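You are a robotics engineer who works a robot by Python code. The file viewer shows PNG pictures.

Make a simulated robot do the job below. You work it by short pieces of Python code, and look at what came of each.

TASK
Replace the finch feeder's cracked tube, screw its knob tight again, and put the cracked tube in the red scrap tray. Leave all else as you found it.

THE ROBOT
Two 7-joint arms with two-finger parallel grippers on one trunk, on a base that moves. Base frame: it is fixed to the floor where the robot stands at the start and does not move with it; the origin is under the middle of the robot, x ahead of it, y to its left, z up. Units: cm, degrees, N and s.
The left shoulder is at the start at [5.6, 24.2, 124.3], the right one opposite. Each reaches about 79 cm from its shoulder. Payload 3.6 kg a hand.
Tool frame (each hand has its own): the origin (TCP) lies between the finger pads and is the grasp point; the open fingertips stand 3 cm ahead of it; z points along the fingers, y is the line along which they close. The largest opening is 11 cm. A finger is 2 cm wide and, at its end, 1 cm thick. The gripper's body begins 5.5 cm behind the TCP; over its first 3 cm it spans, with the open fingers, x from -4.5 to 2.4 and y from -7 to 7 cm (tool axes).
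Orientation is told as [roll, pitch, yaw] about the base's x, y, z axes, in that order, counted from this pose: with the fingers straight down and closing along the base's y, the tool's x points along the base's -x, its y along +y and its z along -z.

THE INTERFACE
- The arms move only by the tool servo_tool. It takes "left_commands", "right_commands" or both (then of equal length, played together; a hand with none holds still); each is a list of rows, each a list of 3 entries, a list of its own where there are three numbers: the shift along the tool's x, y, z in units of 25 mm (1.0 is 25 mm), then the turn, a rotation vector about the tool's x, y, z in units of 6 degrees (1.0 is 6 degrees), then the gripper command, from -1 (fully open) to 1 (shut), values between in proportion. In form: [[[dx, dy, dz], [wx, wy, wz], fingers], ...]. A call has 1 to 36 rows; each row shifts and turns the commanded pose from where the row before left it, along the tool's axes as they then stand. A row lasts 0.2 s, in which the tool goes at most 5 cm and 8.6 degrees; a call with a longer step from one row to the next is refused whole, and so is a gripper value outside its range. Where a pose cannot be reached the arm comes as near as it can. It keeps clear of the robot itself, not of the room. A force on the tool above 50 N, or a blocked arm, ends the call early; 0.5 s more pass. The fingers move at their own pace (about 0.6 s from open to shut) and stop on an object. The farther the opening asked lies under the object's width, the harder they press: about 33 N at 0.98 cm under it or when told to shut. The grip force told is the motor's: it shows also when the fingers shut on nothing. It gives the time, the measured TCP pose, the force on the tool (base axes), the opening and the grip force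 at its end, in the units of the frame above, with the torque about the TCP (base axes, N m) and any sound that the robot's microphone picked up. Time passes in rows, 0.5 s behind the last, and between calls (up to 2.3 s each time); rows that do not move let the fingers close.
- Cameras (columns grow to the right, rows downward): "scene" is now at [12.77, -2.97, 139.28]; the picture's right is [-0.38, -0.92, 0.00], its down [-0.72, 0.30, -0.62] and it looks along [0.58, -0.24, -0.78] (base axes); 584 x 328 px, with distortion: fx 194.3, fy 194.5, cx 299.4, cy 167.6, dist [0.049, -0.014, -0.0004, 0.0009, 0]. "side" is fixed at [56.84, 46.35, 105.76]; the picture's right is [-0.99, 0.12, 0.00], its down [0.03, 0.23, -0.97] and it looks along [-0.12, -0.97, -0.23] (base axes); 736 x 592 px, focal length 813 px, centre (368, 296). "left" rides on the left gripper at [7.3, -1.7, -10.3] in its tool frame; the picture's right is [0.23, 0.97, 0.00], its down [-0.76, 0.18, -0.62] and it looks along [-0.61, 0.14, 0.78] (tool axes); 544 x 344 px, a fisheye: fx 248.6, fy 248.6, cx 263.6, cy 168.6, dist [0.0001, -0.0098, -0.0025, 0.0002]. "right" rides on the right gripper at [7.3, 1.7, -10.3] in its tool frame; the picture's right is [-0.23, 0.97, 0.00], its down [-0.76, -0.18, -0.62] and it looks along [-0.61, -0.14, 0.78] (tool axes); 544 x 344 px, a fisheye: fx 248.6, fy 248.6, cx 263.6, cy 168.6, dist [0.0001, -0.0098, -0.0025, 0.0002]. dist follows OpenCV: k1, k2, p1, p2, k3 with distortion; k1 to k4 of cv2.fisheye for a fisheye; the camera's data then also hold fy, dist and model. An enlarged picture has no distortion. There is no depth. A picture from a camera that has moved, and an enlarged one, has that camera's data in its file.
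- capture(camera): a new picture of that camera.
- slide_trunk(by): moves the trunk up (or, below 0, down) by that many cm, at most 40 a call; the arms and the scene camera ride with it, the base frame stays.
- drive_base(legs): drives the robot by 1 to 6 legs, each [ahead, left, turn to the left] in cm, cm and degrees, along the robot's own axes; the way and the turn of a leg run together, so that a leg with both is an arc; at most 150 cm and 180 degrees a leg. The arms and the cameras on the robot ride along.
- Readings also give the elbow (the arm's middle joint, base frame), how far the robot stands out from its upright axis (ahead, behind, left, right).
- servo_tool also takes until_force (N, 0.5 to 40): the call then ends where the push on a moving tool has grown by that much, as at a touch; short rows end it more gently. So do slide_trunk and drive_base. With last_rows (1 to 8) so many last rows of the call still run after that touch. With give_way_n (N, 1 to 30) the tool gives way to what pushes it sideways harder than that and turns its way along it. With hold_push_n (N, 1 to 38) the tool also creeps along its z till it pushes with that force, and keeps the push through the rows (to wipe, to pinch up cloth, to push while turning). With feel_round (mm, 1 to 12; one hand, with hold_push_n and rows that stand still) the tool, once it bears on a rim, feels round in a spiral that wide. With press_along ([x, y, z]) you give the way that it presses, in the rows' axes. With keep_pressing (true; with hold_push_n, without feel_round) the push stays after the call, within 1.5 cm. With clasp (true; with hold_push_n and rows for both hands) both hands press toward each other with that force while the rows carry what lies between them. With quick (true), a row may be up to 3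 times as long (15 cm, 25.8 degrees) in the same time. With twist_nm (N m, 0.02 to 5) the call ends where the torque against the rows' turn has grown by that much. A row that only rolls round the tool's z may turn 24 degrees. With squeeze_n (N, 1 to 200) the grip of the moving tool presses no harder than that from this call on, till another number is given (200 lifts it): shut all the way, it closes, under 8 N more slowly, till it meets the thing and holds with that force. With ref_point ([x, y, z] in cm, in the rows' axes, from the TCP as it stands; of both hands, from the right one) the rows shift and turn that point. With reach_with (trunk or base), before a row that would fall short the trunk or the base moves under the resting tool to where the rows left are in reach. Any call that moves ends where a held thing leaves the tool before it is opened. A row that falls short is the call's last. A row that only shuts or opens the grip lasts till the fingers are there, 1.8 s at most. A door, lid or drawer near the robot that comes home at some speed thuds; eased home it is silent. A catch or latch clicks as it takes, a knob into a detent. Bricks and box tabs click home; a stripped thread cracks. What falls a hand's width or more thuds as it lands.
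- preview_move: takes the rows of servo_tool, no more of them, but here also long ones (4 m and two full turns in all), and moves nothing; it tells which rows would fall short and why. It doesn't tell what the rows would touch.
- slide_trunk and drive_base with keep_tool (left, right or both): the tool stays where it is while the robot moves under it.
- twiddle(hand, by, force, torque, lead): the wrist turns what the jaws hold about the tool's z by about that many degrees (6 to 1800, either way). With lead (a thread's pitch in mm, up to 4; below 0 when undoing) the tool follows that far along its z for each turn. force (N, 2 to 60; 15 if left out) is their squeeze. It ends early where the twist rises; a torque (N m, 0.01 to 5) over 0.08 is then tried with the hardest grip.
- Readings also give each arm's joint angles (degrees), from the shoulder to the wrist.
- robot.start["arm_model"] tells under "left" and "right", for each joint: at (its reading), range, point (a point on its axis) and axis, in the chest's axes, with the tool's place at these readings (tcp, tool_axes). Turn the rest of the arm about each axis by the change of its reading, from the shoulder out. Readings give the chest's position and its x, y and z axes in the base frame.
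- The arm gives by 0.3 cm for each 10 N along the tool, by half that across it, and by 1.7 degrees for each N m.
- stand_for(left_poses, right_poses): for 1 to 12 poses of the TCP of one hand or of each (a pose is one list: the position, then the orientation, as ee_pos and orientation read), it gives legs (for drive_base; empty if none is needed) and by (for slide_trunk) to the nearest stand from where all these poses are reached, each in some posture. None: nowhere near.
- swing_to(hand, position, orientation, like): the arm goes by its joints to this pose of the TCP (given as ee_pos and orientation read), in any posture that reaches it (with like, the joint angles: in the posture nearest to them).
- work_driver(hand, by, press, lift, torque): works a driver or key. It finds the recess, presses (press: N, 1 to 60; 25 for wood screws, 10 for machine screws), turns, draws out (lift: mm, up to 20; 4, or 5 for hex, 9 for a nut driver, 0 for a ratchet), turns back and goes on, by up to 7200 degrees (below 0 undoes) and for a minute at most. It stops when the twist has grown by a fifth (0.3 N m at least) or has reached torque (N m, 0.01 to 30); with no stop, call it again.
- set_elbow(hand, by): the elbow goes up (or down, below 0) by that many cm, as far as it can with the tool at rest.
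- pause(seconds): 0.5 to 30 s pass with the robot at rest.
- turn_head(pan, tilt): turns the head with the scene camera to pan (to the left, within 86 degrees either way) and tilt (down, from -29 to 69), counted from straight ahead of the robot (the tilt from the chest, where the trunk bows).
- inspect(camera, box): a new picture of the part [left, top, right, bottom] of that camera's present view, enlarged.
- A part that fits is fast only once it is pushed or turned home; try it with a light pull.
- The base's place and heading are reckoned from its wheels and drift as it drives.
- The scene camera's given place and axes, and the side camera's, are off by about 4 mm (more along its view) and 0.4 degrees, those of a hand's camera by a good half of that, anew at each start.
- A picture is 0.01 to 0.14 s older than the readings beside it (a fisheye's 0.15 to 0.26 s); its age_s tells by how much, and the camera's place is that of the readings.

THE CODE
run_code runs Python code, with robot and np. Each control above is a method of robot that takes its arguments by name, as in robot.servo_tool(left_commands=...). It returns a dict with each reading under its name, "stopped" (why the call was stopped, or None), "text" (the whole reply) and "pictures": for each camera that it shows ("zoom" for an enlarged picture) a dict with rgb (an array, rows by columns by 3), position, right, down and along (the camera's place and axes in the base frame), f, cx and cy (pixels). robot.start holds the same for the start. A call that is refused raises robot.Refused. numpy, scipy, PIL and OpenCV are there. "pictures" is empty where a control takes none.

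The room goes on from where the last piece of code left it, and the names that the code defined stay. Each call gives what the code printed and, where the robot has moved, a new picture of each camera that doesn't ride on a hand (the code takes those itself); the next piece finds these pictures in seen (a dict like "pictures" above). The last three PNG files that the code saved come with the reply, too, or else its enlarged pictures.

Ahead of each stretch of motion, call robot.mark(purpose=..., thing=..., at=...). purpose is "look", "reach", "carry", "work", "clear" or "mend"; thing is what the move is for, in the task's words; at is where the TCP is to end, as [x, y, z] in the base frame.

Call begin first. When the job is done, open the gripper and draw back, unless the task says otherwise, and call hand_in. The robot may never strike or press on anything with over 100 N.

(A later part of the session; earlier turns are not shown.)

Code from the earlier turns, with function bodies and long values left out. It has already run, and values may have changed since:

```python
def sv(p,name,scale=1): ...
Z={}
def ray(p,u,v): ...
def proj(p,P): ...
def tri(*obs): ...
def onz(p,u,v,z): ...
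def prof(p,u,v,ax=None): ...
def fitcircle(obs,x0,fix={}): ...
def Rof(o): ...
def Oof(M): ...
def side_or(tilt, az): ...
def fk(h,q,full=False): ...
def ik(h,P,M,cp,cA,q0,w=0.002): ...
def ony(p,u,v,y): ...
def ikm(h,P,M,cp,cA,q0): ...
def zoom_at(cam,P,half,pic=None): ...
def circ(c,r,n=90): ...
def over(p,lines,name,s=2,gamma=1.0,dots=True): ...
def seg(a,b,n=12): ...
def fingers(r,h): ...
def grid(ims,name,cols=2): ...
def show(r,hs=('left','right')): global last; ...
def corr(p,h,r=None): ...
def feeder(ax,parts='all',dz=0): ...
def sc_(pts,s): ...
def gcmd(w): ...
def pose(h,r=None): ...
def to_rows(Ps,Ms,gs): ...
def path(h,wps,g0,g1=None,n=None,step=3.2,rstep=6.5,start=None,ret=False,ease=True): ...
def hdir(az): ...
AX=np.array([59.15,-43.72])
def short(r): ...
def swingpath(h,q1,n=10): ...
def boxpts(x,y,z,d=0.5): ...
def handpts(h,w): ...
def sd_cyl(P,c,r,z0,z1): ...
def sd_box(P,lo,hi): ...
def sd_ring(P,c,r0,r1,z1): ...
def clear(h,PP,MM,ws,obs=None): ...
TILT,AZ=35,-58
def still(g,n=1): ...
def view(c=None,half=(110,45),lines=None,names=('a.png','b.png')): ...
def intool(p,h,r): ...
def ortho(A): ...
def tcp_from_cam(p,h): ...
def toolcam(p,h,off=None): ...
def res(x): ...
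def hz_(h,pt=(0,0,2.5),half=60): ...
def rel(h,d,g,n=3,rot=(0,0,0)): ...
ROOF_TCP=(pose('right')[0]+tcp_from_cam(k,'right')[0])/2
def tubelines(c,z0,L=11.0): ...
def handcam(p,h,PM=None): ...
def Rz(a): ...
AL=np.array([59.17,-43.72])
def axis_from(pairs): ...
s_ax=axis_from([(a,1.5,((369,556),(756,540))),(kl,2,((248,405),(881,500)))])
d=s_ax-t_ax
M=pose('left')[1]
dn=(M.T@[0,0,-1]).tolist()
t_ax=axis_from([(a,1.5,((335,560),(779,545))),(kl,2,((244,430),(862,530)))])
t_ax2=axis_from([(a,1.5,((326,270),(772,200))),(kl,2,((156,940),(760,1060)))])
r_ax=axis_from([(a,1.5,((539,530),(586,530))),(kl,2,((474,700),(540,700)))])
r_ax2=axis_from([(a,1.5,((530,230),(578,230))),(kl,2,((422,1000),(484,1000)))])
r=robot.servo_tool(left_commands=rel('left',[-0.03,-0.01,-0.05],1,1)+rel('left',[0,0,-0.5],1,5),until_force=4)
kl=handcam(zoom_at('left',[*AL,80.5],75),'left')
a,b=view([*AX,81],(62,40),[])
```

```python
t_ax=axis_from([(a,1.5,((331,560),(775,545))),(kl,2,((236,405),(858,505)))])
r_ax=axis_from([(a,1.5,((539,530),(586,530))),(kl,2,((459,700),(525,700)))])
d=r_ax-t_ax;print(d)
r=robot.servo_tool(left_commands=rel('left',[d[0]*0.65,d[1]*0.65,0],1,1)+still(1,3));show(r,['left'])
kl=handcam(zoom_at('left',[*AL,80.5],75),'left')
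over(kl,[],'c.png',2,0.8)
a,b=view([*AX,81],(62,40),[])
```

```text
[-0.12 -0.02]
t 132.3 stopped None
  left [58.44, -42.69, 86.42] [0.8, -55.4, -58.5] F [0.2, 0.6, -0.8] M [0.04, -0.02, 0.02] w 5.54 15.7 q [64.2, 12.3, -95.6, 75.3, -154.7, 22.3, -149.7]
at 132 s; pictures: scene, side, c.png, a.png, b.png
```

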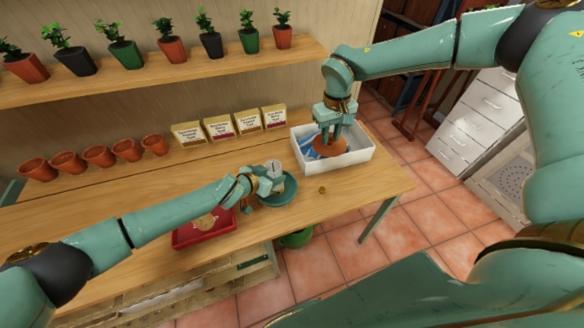

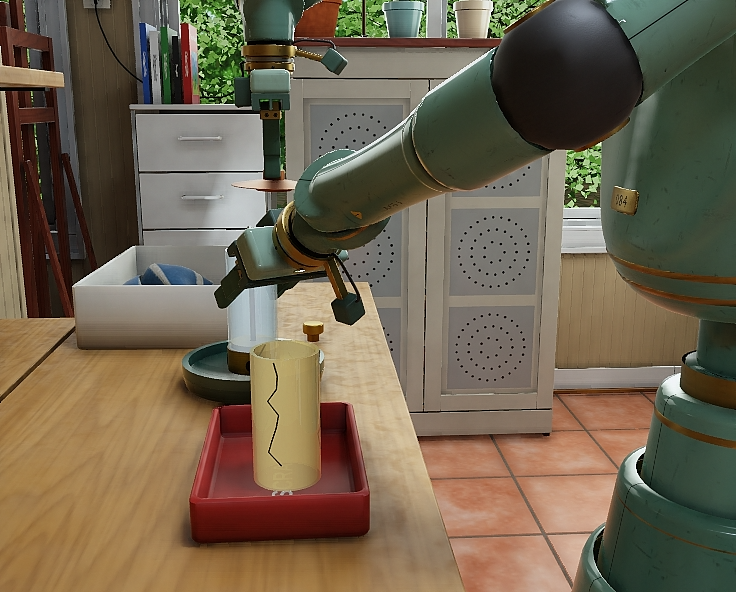

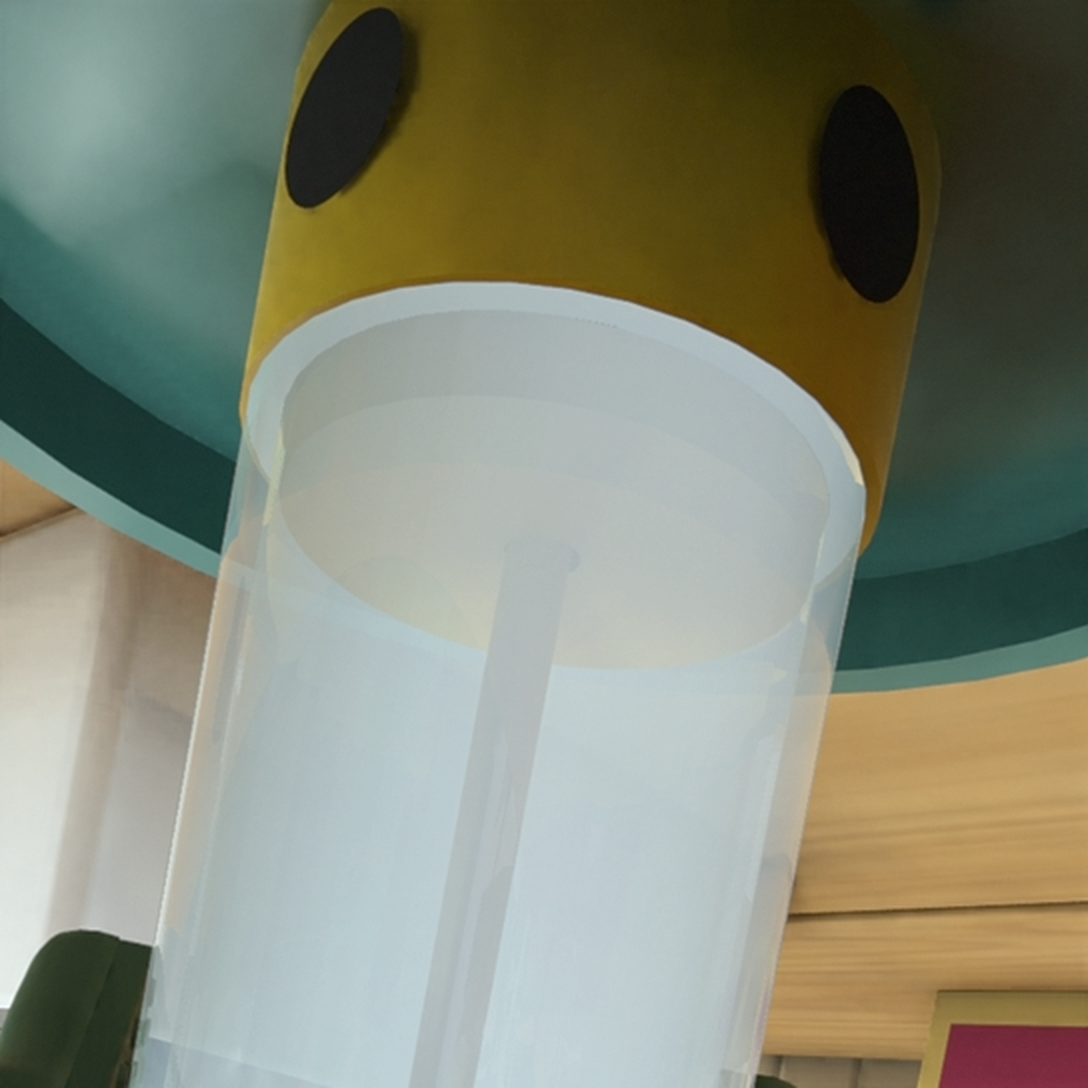

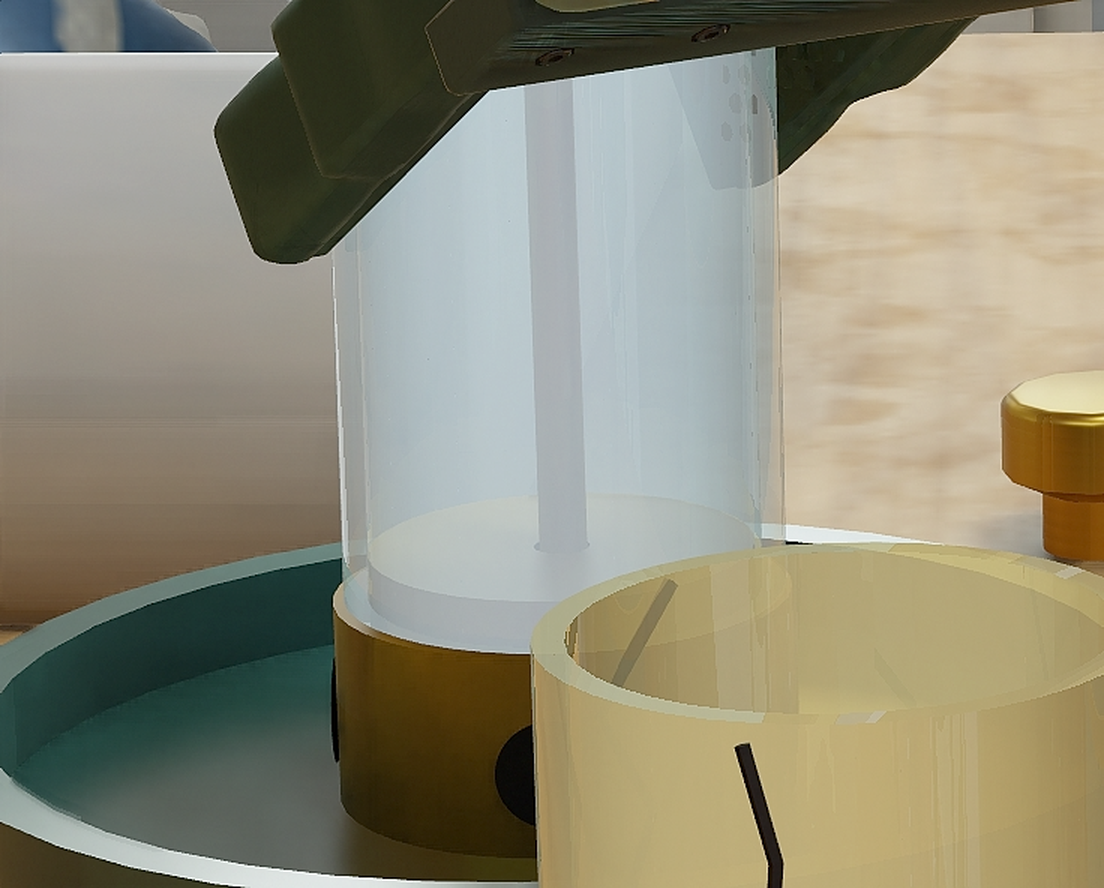

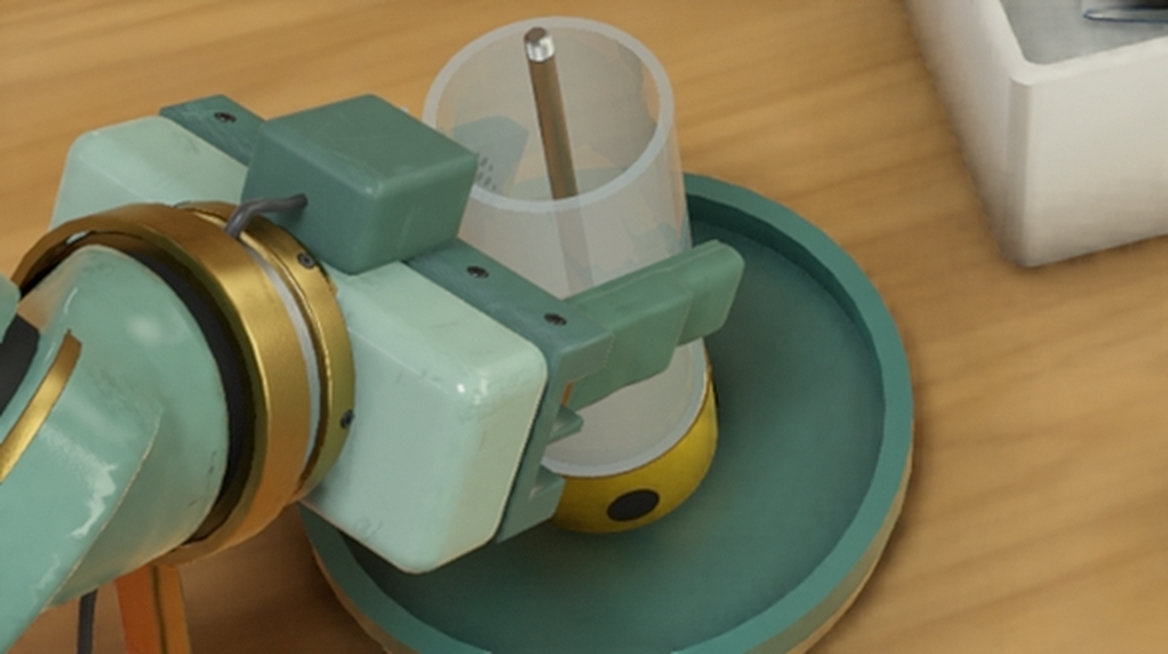

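```python
AL=np.array([59.12,-43.7])
H2=np.r_[AL,79.7]-2.2*hdir(AZ)
robot.mark(purpose='clear',thing='new tube',at=pose('left')[0].tolist())
r=robot.servo_tool(left_commands=still(gcmd(8.5)));show(r,['left'])
robot.mark(purpose='reach',thing="finch feeder's base",at=(H2-[0,0,0.6]).tolist())
rl,PP,MM=path('left',[([*H2[:2],84.6],side_or(TILT,AZ)),(H2,None)],gcmd(8.5),n=6,ret=True)
print(clear('left',PP,MM,8.5,['tray','old','rim','tube','floor']))
pv=robot.preview_move(left_commands=rl);assert 'every row' in pv['text']
r=robot.servo_tool(left_commands=rl);show(r,['left'])
r=robot.servo_tool(left_commands=rel('left',[0,0,-1.2],gcmd(8.5),8),until_force=4);show(r,['left'])
a,b=view([*AX,85],(110,45),[])
pl=robot.capture(camera='left')['pictures']['left'];sv(pl,'c.png',2)
```

```text
t 132.9 stopped None
  left [58.5, -42.68, 86.47] [0.8, -55.3, -58.4] F [-0.3, 2.0, -0.1] M [-0.02, -0.01, 0.01] w 8.51 0.2 q [64.4, 12.2, -95.8, 75.2, -154.4, 22.2, -149.7]
{('fing', 'tube'): (1.33, 0), ('body', 'tube'): (1.26, 6), ('fing', 'rim'): (1.14, 6), ('fing', 'floor'): (0.56, 6), ('cam', 'tray'): (1.8, 6)}
t 134.5 stopped None
  left [57.91, -41.62, 79.69] [0.1, -54.9, -58.0] F [0.5, -0.3, -0.4] M [0.01, -0.01, -0.06] w 8.51 0.1 q [58.1, 9.1, -97.1, 63.2, -153.8, 11.8, -149.4]
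t 136.3 stopped stopped in row 7 (left hand): the force on the tool changed by as much as was asked; the commanded pose now lies on the row's line, as far along as the tool got
  left [57.9, -41.94, 79.16] [0.0, -55.0, -57.9] F [-1.0, -0.3, 1.1] M [-0.06, 0.05, 0.0] w 8.51 0.1 q [57.7, 8.1, -97.4, 61.2, -153.2, 10.4, -149.2]
at 136 s; pictures: scene, side, a.png, b.png, c.png
```

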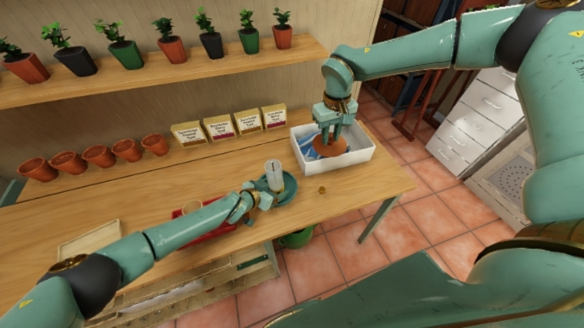

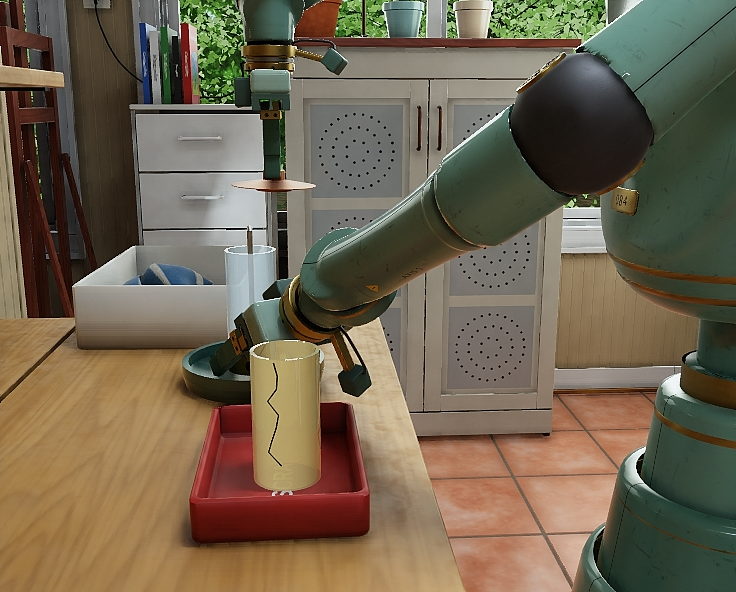

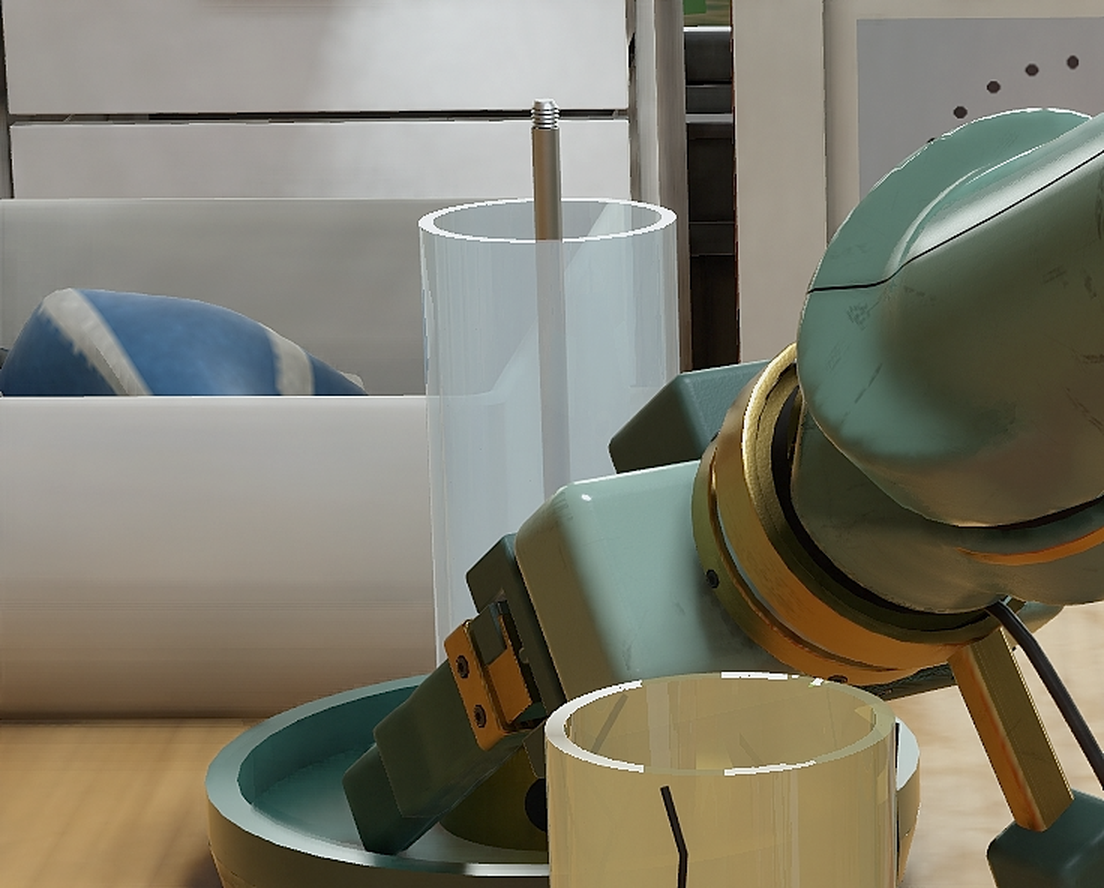

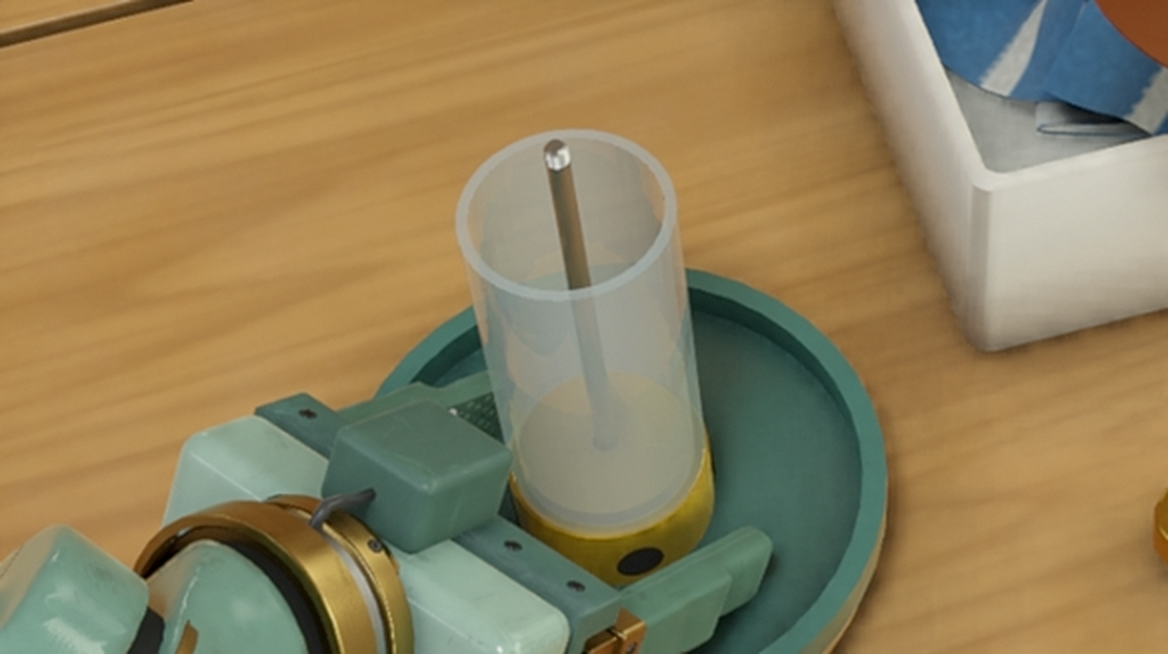

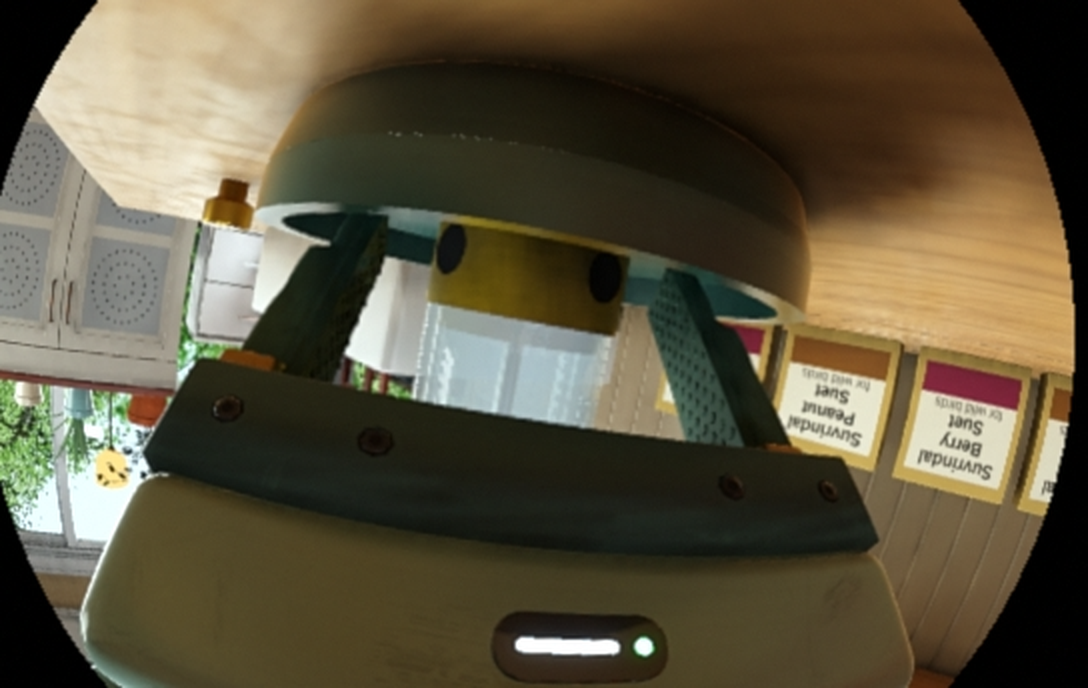

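```python
robot.mark(purpose='work',thing="finch feeder's base",at=pose('left')[0].tolist())
dn=(pose('left')[1].T@[0,0,-1]).tolist()
r=robot.servo_tool(left_commands=still(gcmd(8.5),5),hold_push_n=12,press_along=dn,keep_pressing=True);show(r)
Z['rod_ref']=view([*AX,93],(62,40),[],names=('x.png','c.png'))
robot.mark(purpose='carry',thing="feeder's roof",at=ROOF_TCP.tolist())
T=np.array([59.2,-43.65])
rr=path('right',[([58.9,-45.5,100.3],[0,0,-0.2]),([*T,99.4],None),([*T,98.3],None)],1,n=10)
r=robot.servo_tool(right_commands=rr+rel('right',[0,0,-0.2],1,1)+still(1,3));show(r)
k=hz_('right',(0,0,4.5),90);print(tcp_from_cam(k,'right')[0],ROOF_TCP)
a,b=view([*AX,93],(62,40),[])
```

```text
t 137.6 stopped None
  left [57.95, -42.07, 79.19] [0.0, -55.9, -58.2] F [-0.1, -0.1, 12.6] M [-0.25, -0.13, 0.03] w 8.51 0.1 q [57.2, 7.8, -97.1, 60.3, -153.2, 9.1, -149.1]
  right [56.15, -62.16, 99.66] [-0.1, -0.1, -0.2] F [0.4, 0.0, -0.7] M [0.0, 0.0, -0.02] w 2.74 18.6 q [111.5, 46.0, -123.4, 93.8, -102.8, 80.2, -160.4]
t 141.3 stopped None
  left [57.97, -42.04, 79.19] [0.0, -55.9, -58.2] F [0.0, 0.4, 12.4] M [-0.2, -0.12, 0.0] w 8.51 0.0 q [57.2, 7.8, -97.1, 60.3, -153.2, 9.1, -149.1]
  right [59.25, -43.63, 97.98] [-0.1, -0.1, -0.2] F [0.5, 0.2, -0.6] M [-0.02, -0.01, -0.02] w 2.74 18.8 q [103.4, 18.0, -116.1, 78.6, -100.8, 81.1, -146.8]
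[ 59.3  -43.66  97.9 ] [ 59.25 -43.67  94.33]
at 141 s; pictures: scene, side, c.png, a.png, b.png
```

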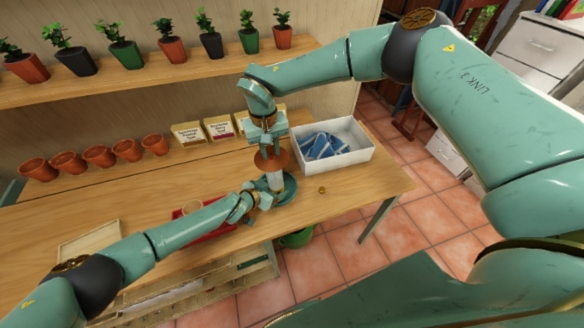

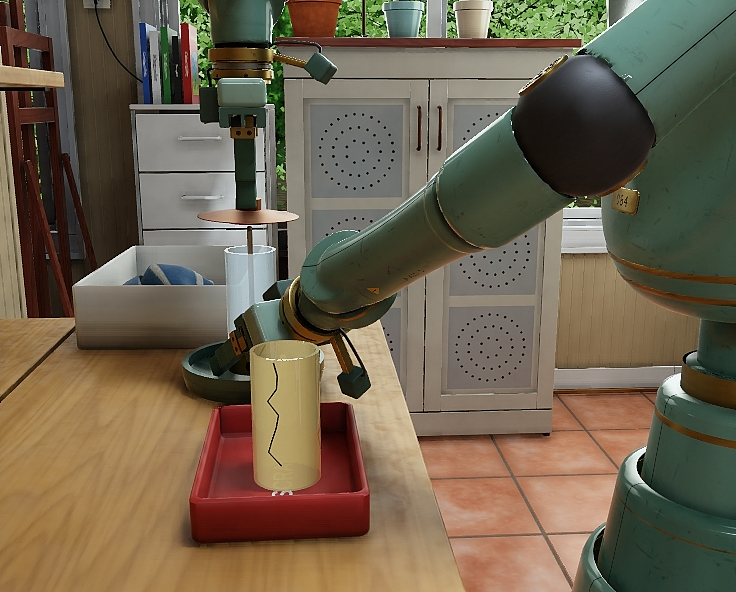

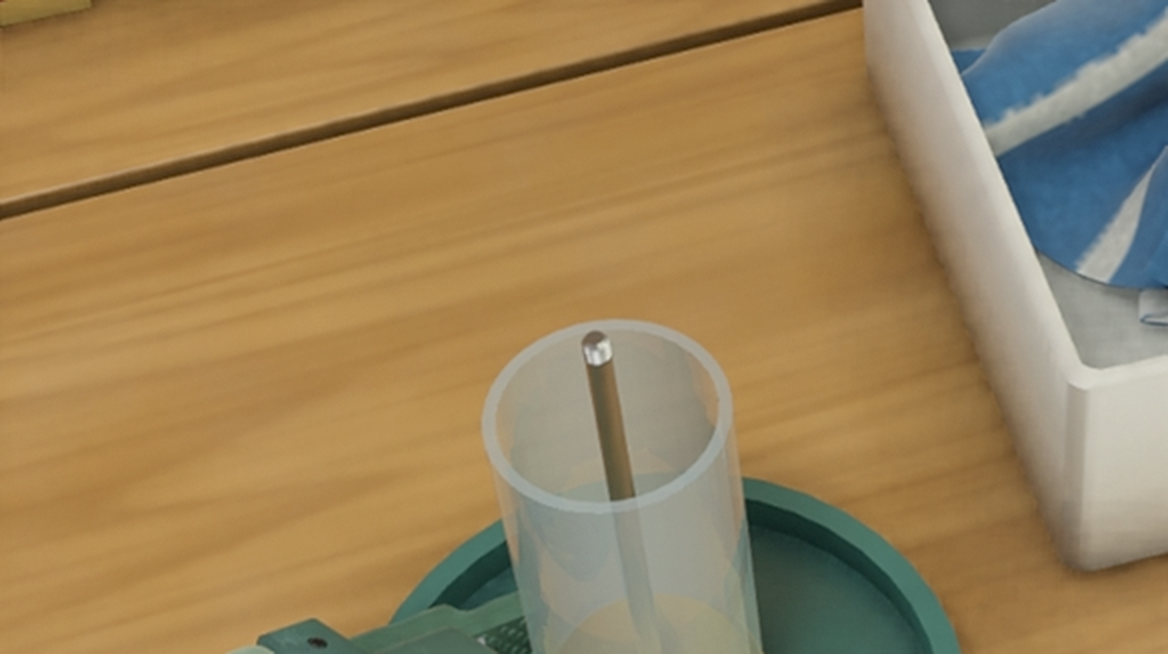

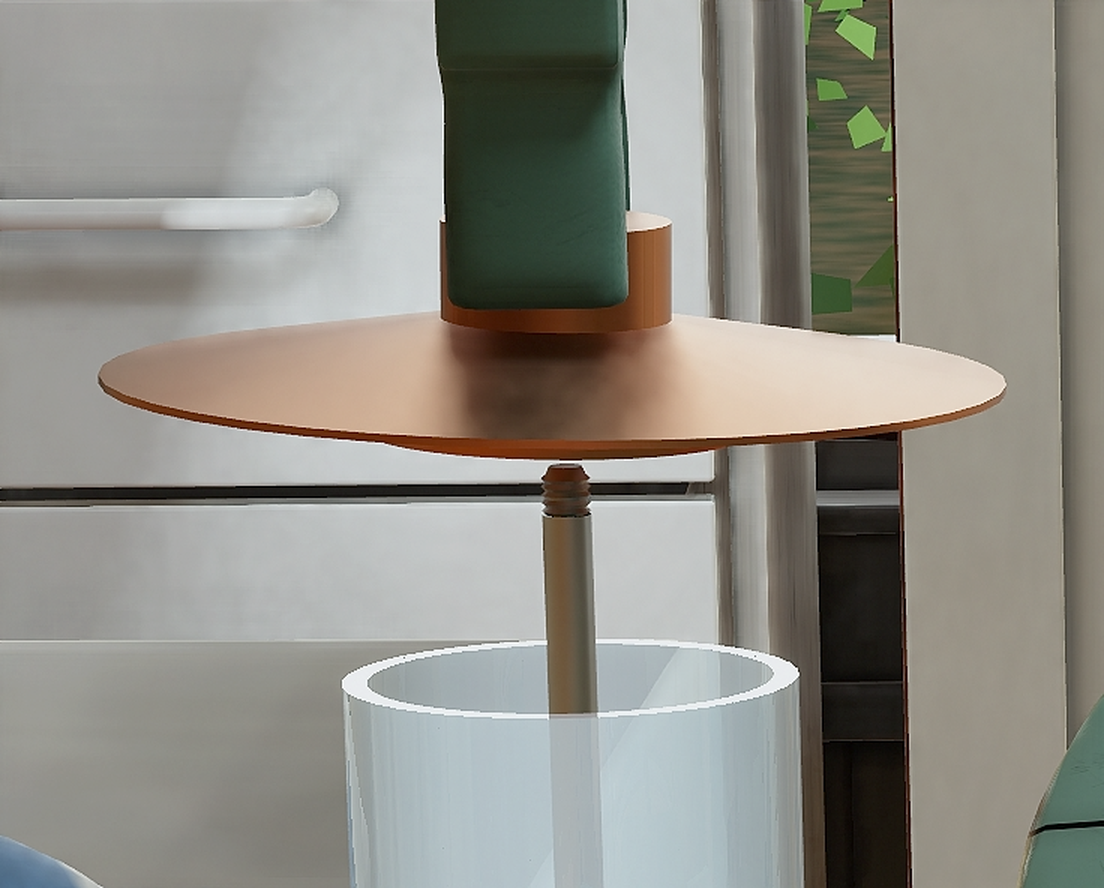

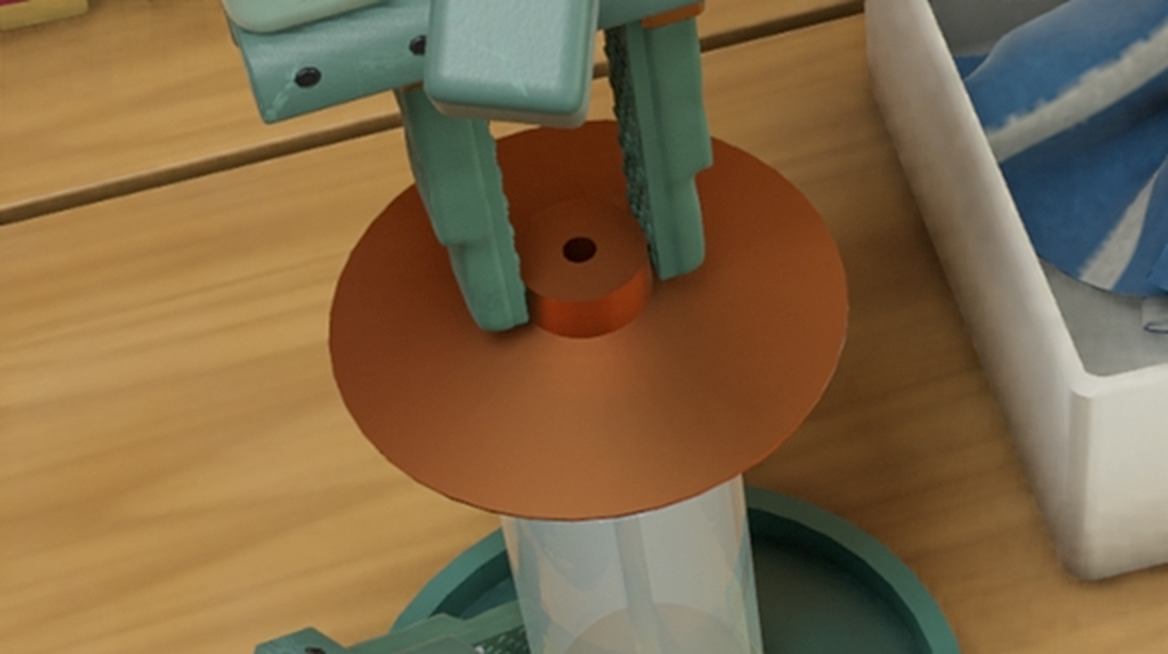

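```python
def edge(p,s,u,v,w=8,hh=2):
    """sub-pixel upright edge near (u,v) of a picture shown at scale s"""
    im=np.asarray(p['rgb']).astype(float);u0=int(u/s);v0=int(v/s);w=max(2,int(w/s))
    row=im[v0-hh//2:v0+hh//2+1,u0-w-1:u0+w+2].mean(0);g=np.linalg.norm(np.diff(row,axis=0),axis=1)
    i=int(np.argmax(g[1:-1]))+1;o=0.5*(g[i-1]-g[i+1])/(g[i-1]-2*g[i]+g[i+1]-1e-9)
    return ((u0-w-1+i+1+o)*s,(v0+0.5)*s)
def pair(p,s,l,r_,**k):
    e=(edge(p,s,*l,**k),edge(p,s,*r_,**k));print('   ',np.round(e,1).tolist());return (p,s,e)
roof=axis_from([pair(a,1.5,(441,270),(671,270)),pair(b,2,(331,360),(848,325))])
tube=axis_from([pair(a,1.5,(344,740),(802,730)),pair(b,2,(520,620),(757,600))])
a0,b0=Z['rod_ref']
rod0=axis_from([pair(a0,1.5,(544,540),(592,540)),pair(b0,2,(586,375),(614,375))])
tube0=axis_from([pair(a0,1.5,(344,740),(802,730)),pair(b0,2,(495,490),(738,450))])
print(roof,tube,rod0,tube0)
```

```text
[[439.9, 270.8], [671.9, 270.8]]
    [[331.2, 361.0], [847.7, 325.0]]
    [[345.1, 740.2], [800.7, 729.8]]
    [[523.7, 621.0], [757.1, 601.0]]
    [[543.0, 540.8], [592.5, 540.8]]
    [[587.9, 375.0], [615.1, 375.0]]
    [[345.1, 740.2], [800.7, 729.8]]
    [[496.2, 491.0], [737.9, 451.0]]
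[ 59.12 -43.69] [ 59.1  -43.72] [ 59.09 -43.69] [ 59.1 -43.7]
at 141 s; pictures: none, as the robot has not moved
```

```python
r=robot.servo_tool(right_commands=rel('right',[-0.03,-0.01,-0.3],1,1)+rel('right',[0,0,-3.8],1,15),until_force=4);show(r)
k=hz_('right',(0,0,4.5),90);print(tcp_from_cam(k,'right')[0],ROOF_TCP);sv(k,'c.png',1.5)
a,b=view([*AX,93],(62,40),feeder(AX)[2:5])
```

```text
t 144.3 stopped stopped in row 13 (right hand): the force on the tool changed by as much as was asked; the commanded pose now lies on the row's line, as far along as the tool got
  left [57.97, -42.03, 79.19] [0.0, -55.8, -58.0] F [-0.1, 0.7, 11.9] M [-0.2, -0.11, 0.04] w 8.51 0.1 q [57.2, 7.8, -97.1, 60.3, -153.2, 9.1, -149.1]
  right [59.3, -43.68, 95.28] [0.0, 0.0, -0.2] F [-1.1, 1.0, -1.1] M [0.07, 0.06, 0.0] w 2.73 18.5 q [100.1, 17.4, -116.6, 76.9, -101.7, 78.6, -146.2]
[ 59.33 -43.57  95.19] [ 59.25 -43.67  94.33]
at 144 s; pictures: scene, side, c.png, a.png, b.png
```

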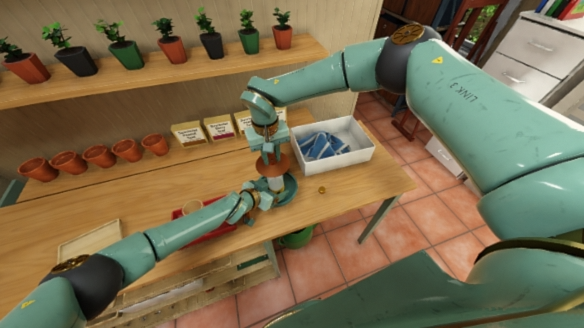

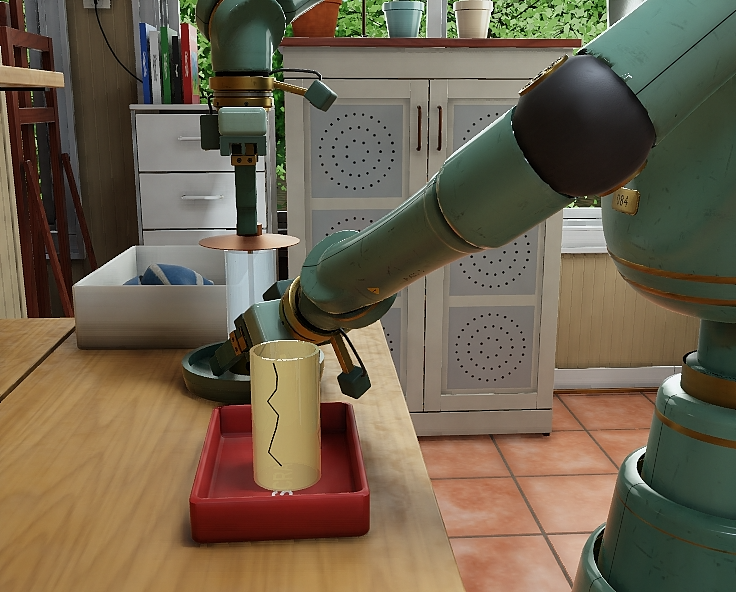

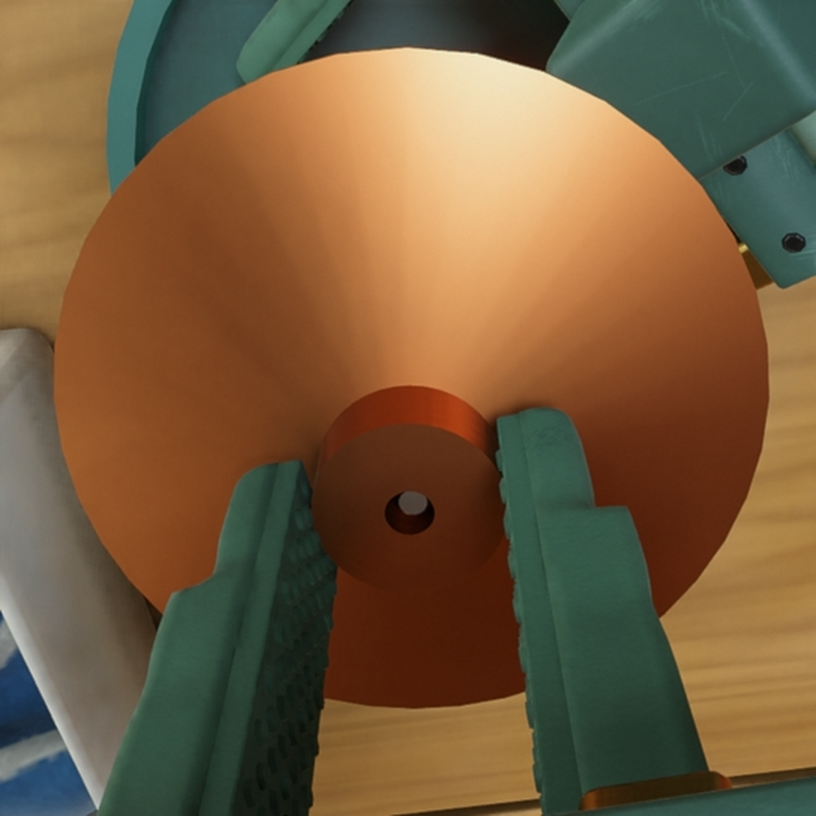

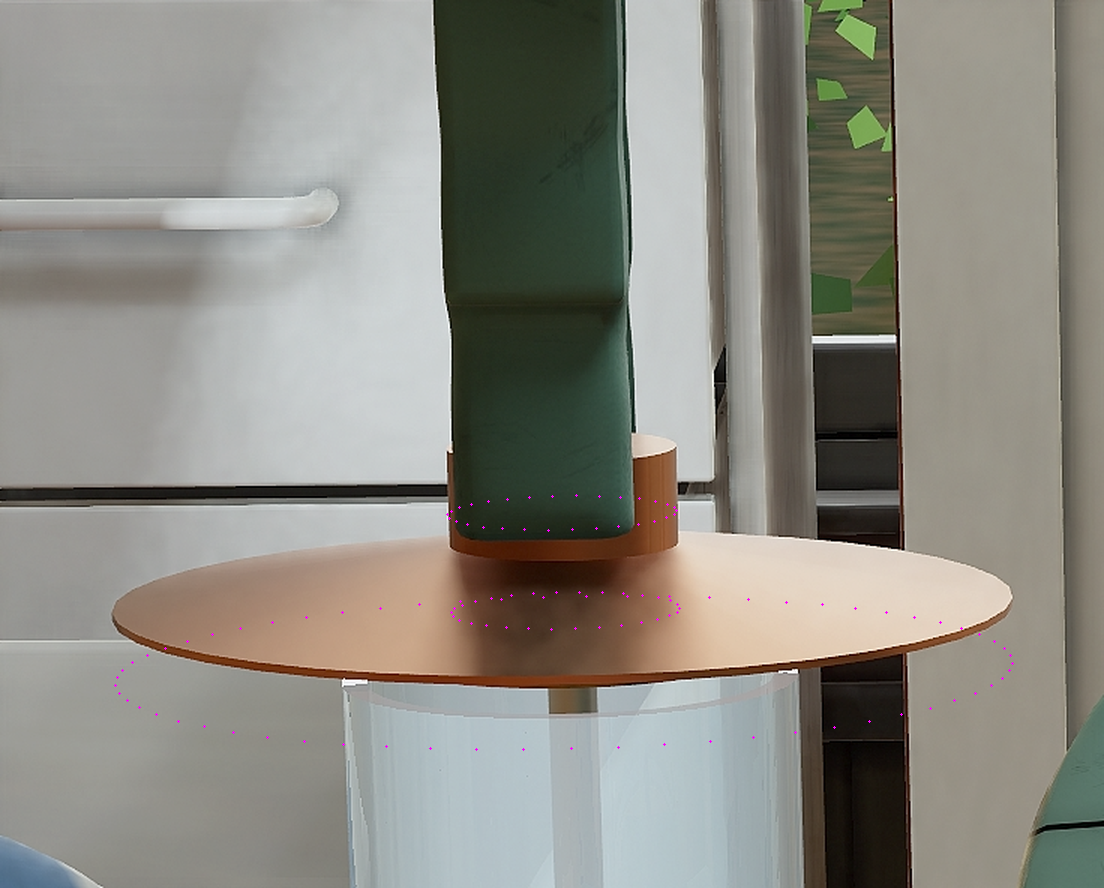

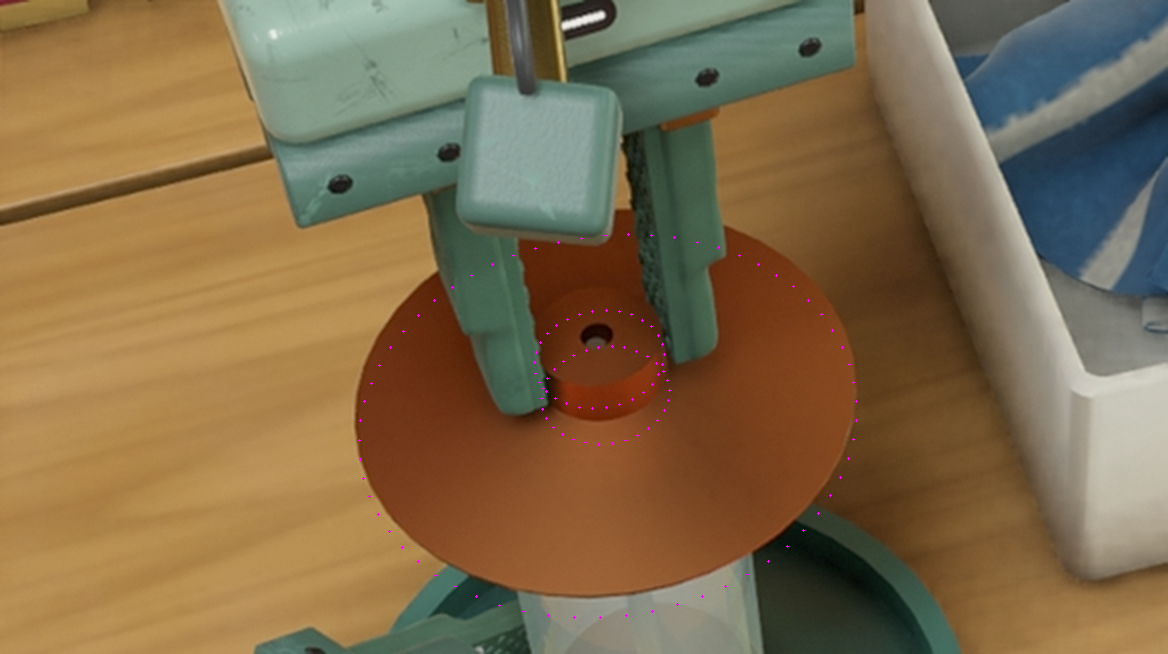

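```python
roof=axis_from([pair(a,1.5,(448,500),(677,500)),pair(b,2,(357,430),(857,400))])
tube=axis_from([pair(a,1.5,(344,740),(802,730)),pair(b,2,(523,620),(757,600))]);print(roof-tube)
r=robot.servo_tool(right_commands=rel('right',[-0.04,0.03,-0.12],1,1)+rel('right',[0,0,-1.1],1,8),until_force=5);show(r)
k=hz_('right',(0,0,4.5),90);print(tcp_from_cam(k,'right')[0],ROOF_TCP);sv(k,'c.png',1.5)
a,b=view([*AX,93],(62,40),feeder(AX)[2:5])
```

```text
[[448.5, 500.2], [677.6, 500.2]]
    [[355.3, 431.0], [855.4, 401.0]]
    [[345.1, 740.2], [799.8, 729.8]]
    [[524.0, 621.0], [757.7, 601.0]]
[ 0.03 -0.04]
t 146.8 stopped stopped in row 9 (right hand): the force on the tool changed by as much as was asked; the commanded pose now lies on the row's line, as far along as the tool got
  left [57.97, -42.04, 79.19] [-0.1, -55.8, -58.1] F [0.1, 0.0, 12.1] M [-0.23, -0.08, -0.01] w 8.51 0.1 q [57.2, 7.8, -97.1, 60.3, -153.2, 9.1, -149.1]
  right [59.22, -43.71, 94.21] [-0.1, -0.3, -0.2] F [0.5, -0.3, -0.4] M [0.0, -0.07, 0.02] w 2.73 18.3 q [99.2, 17.0, -116.9, 76.6, -102.3, 77.7, -145.4]
[ 59.28 -43.5   94.3 ] [ 59.25 -43.67  94.33]
at 147 s; pictures: scene, side, c.png, a.png, b.png
```

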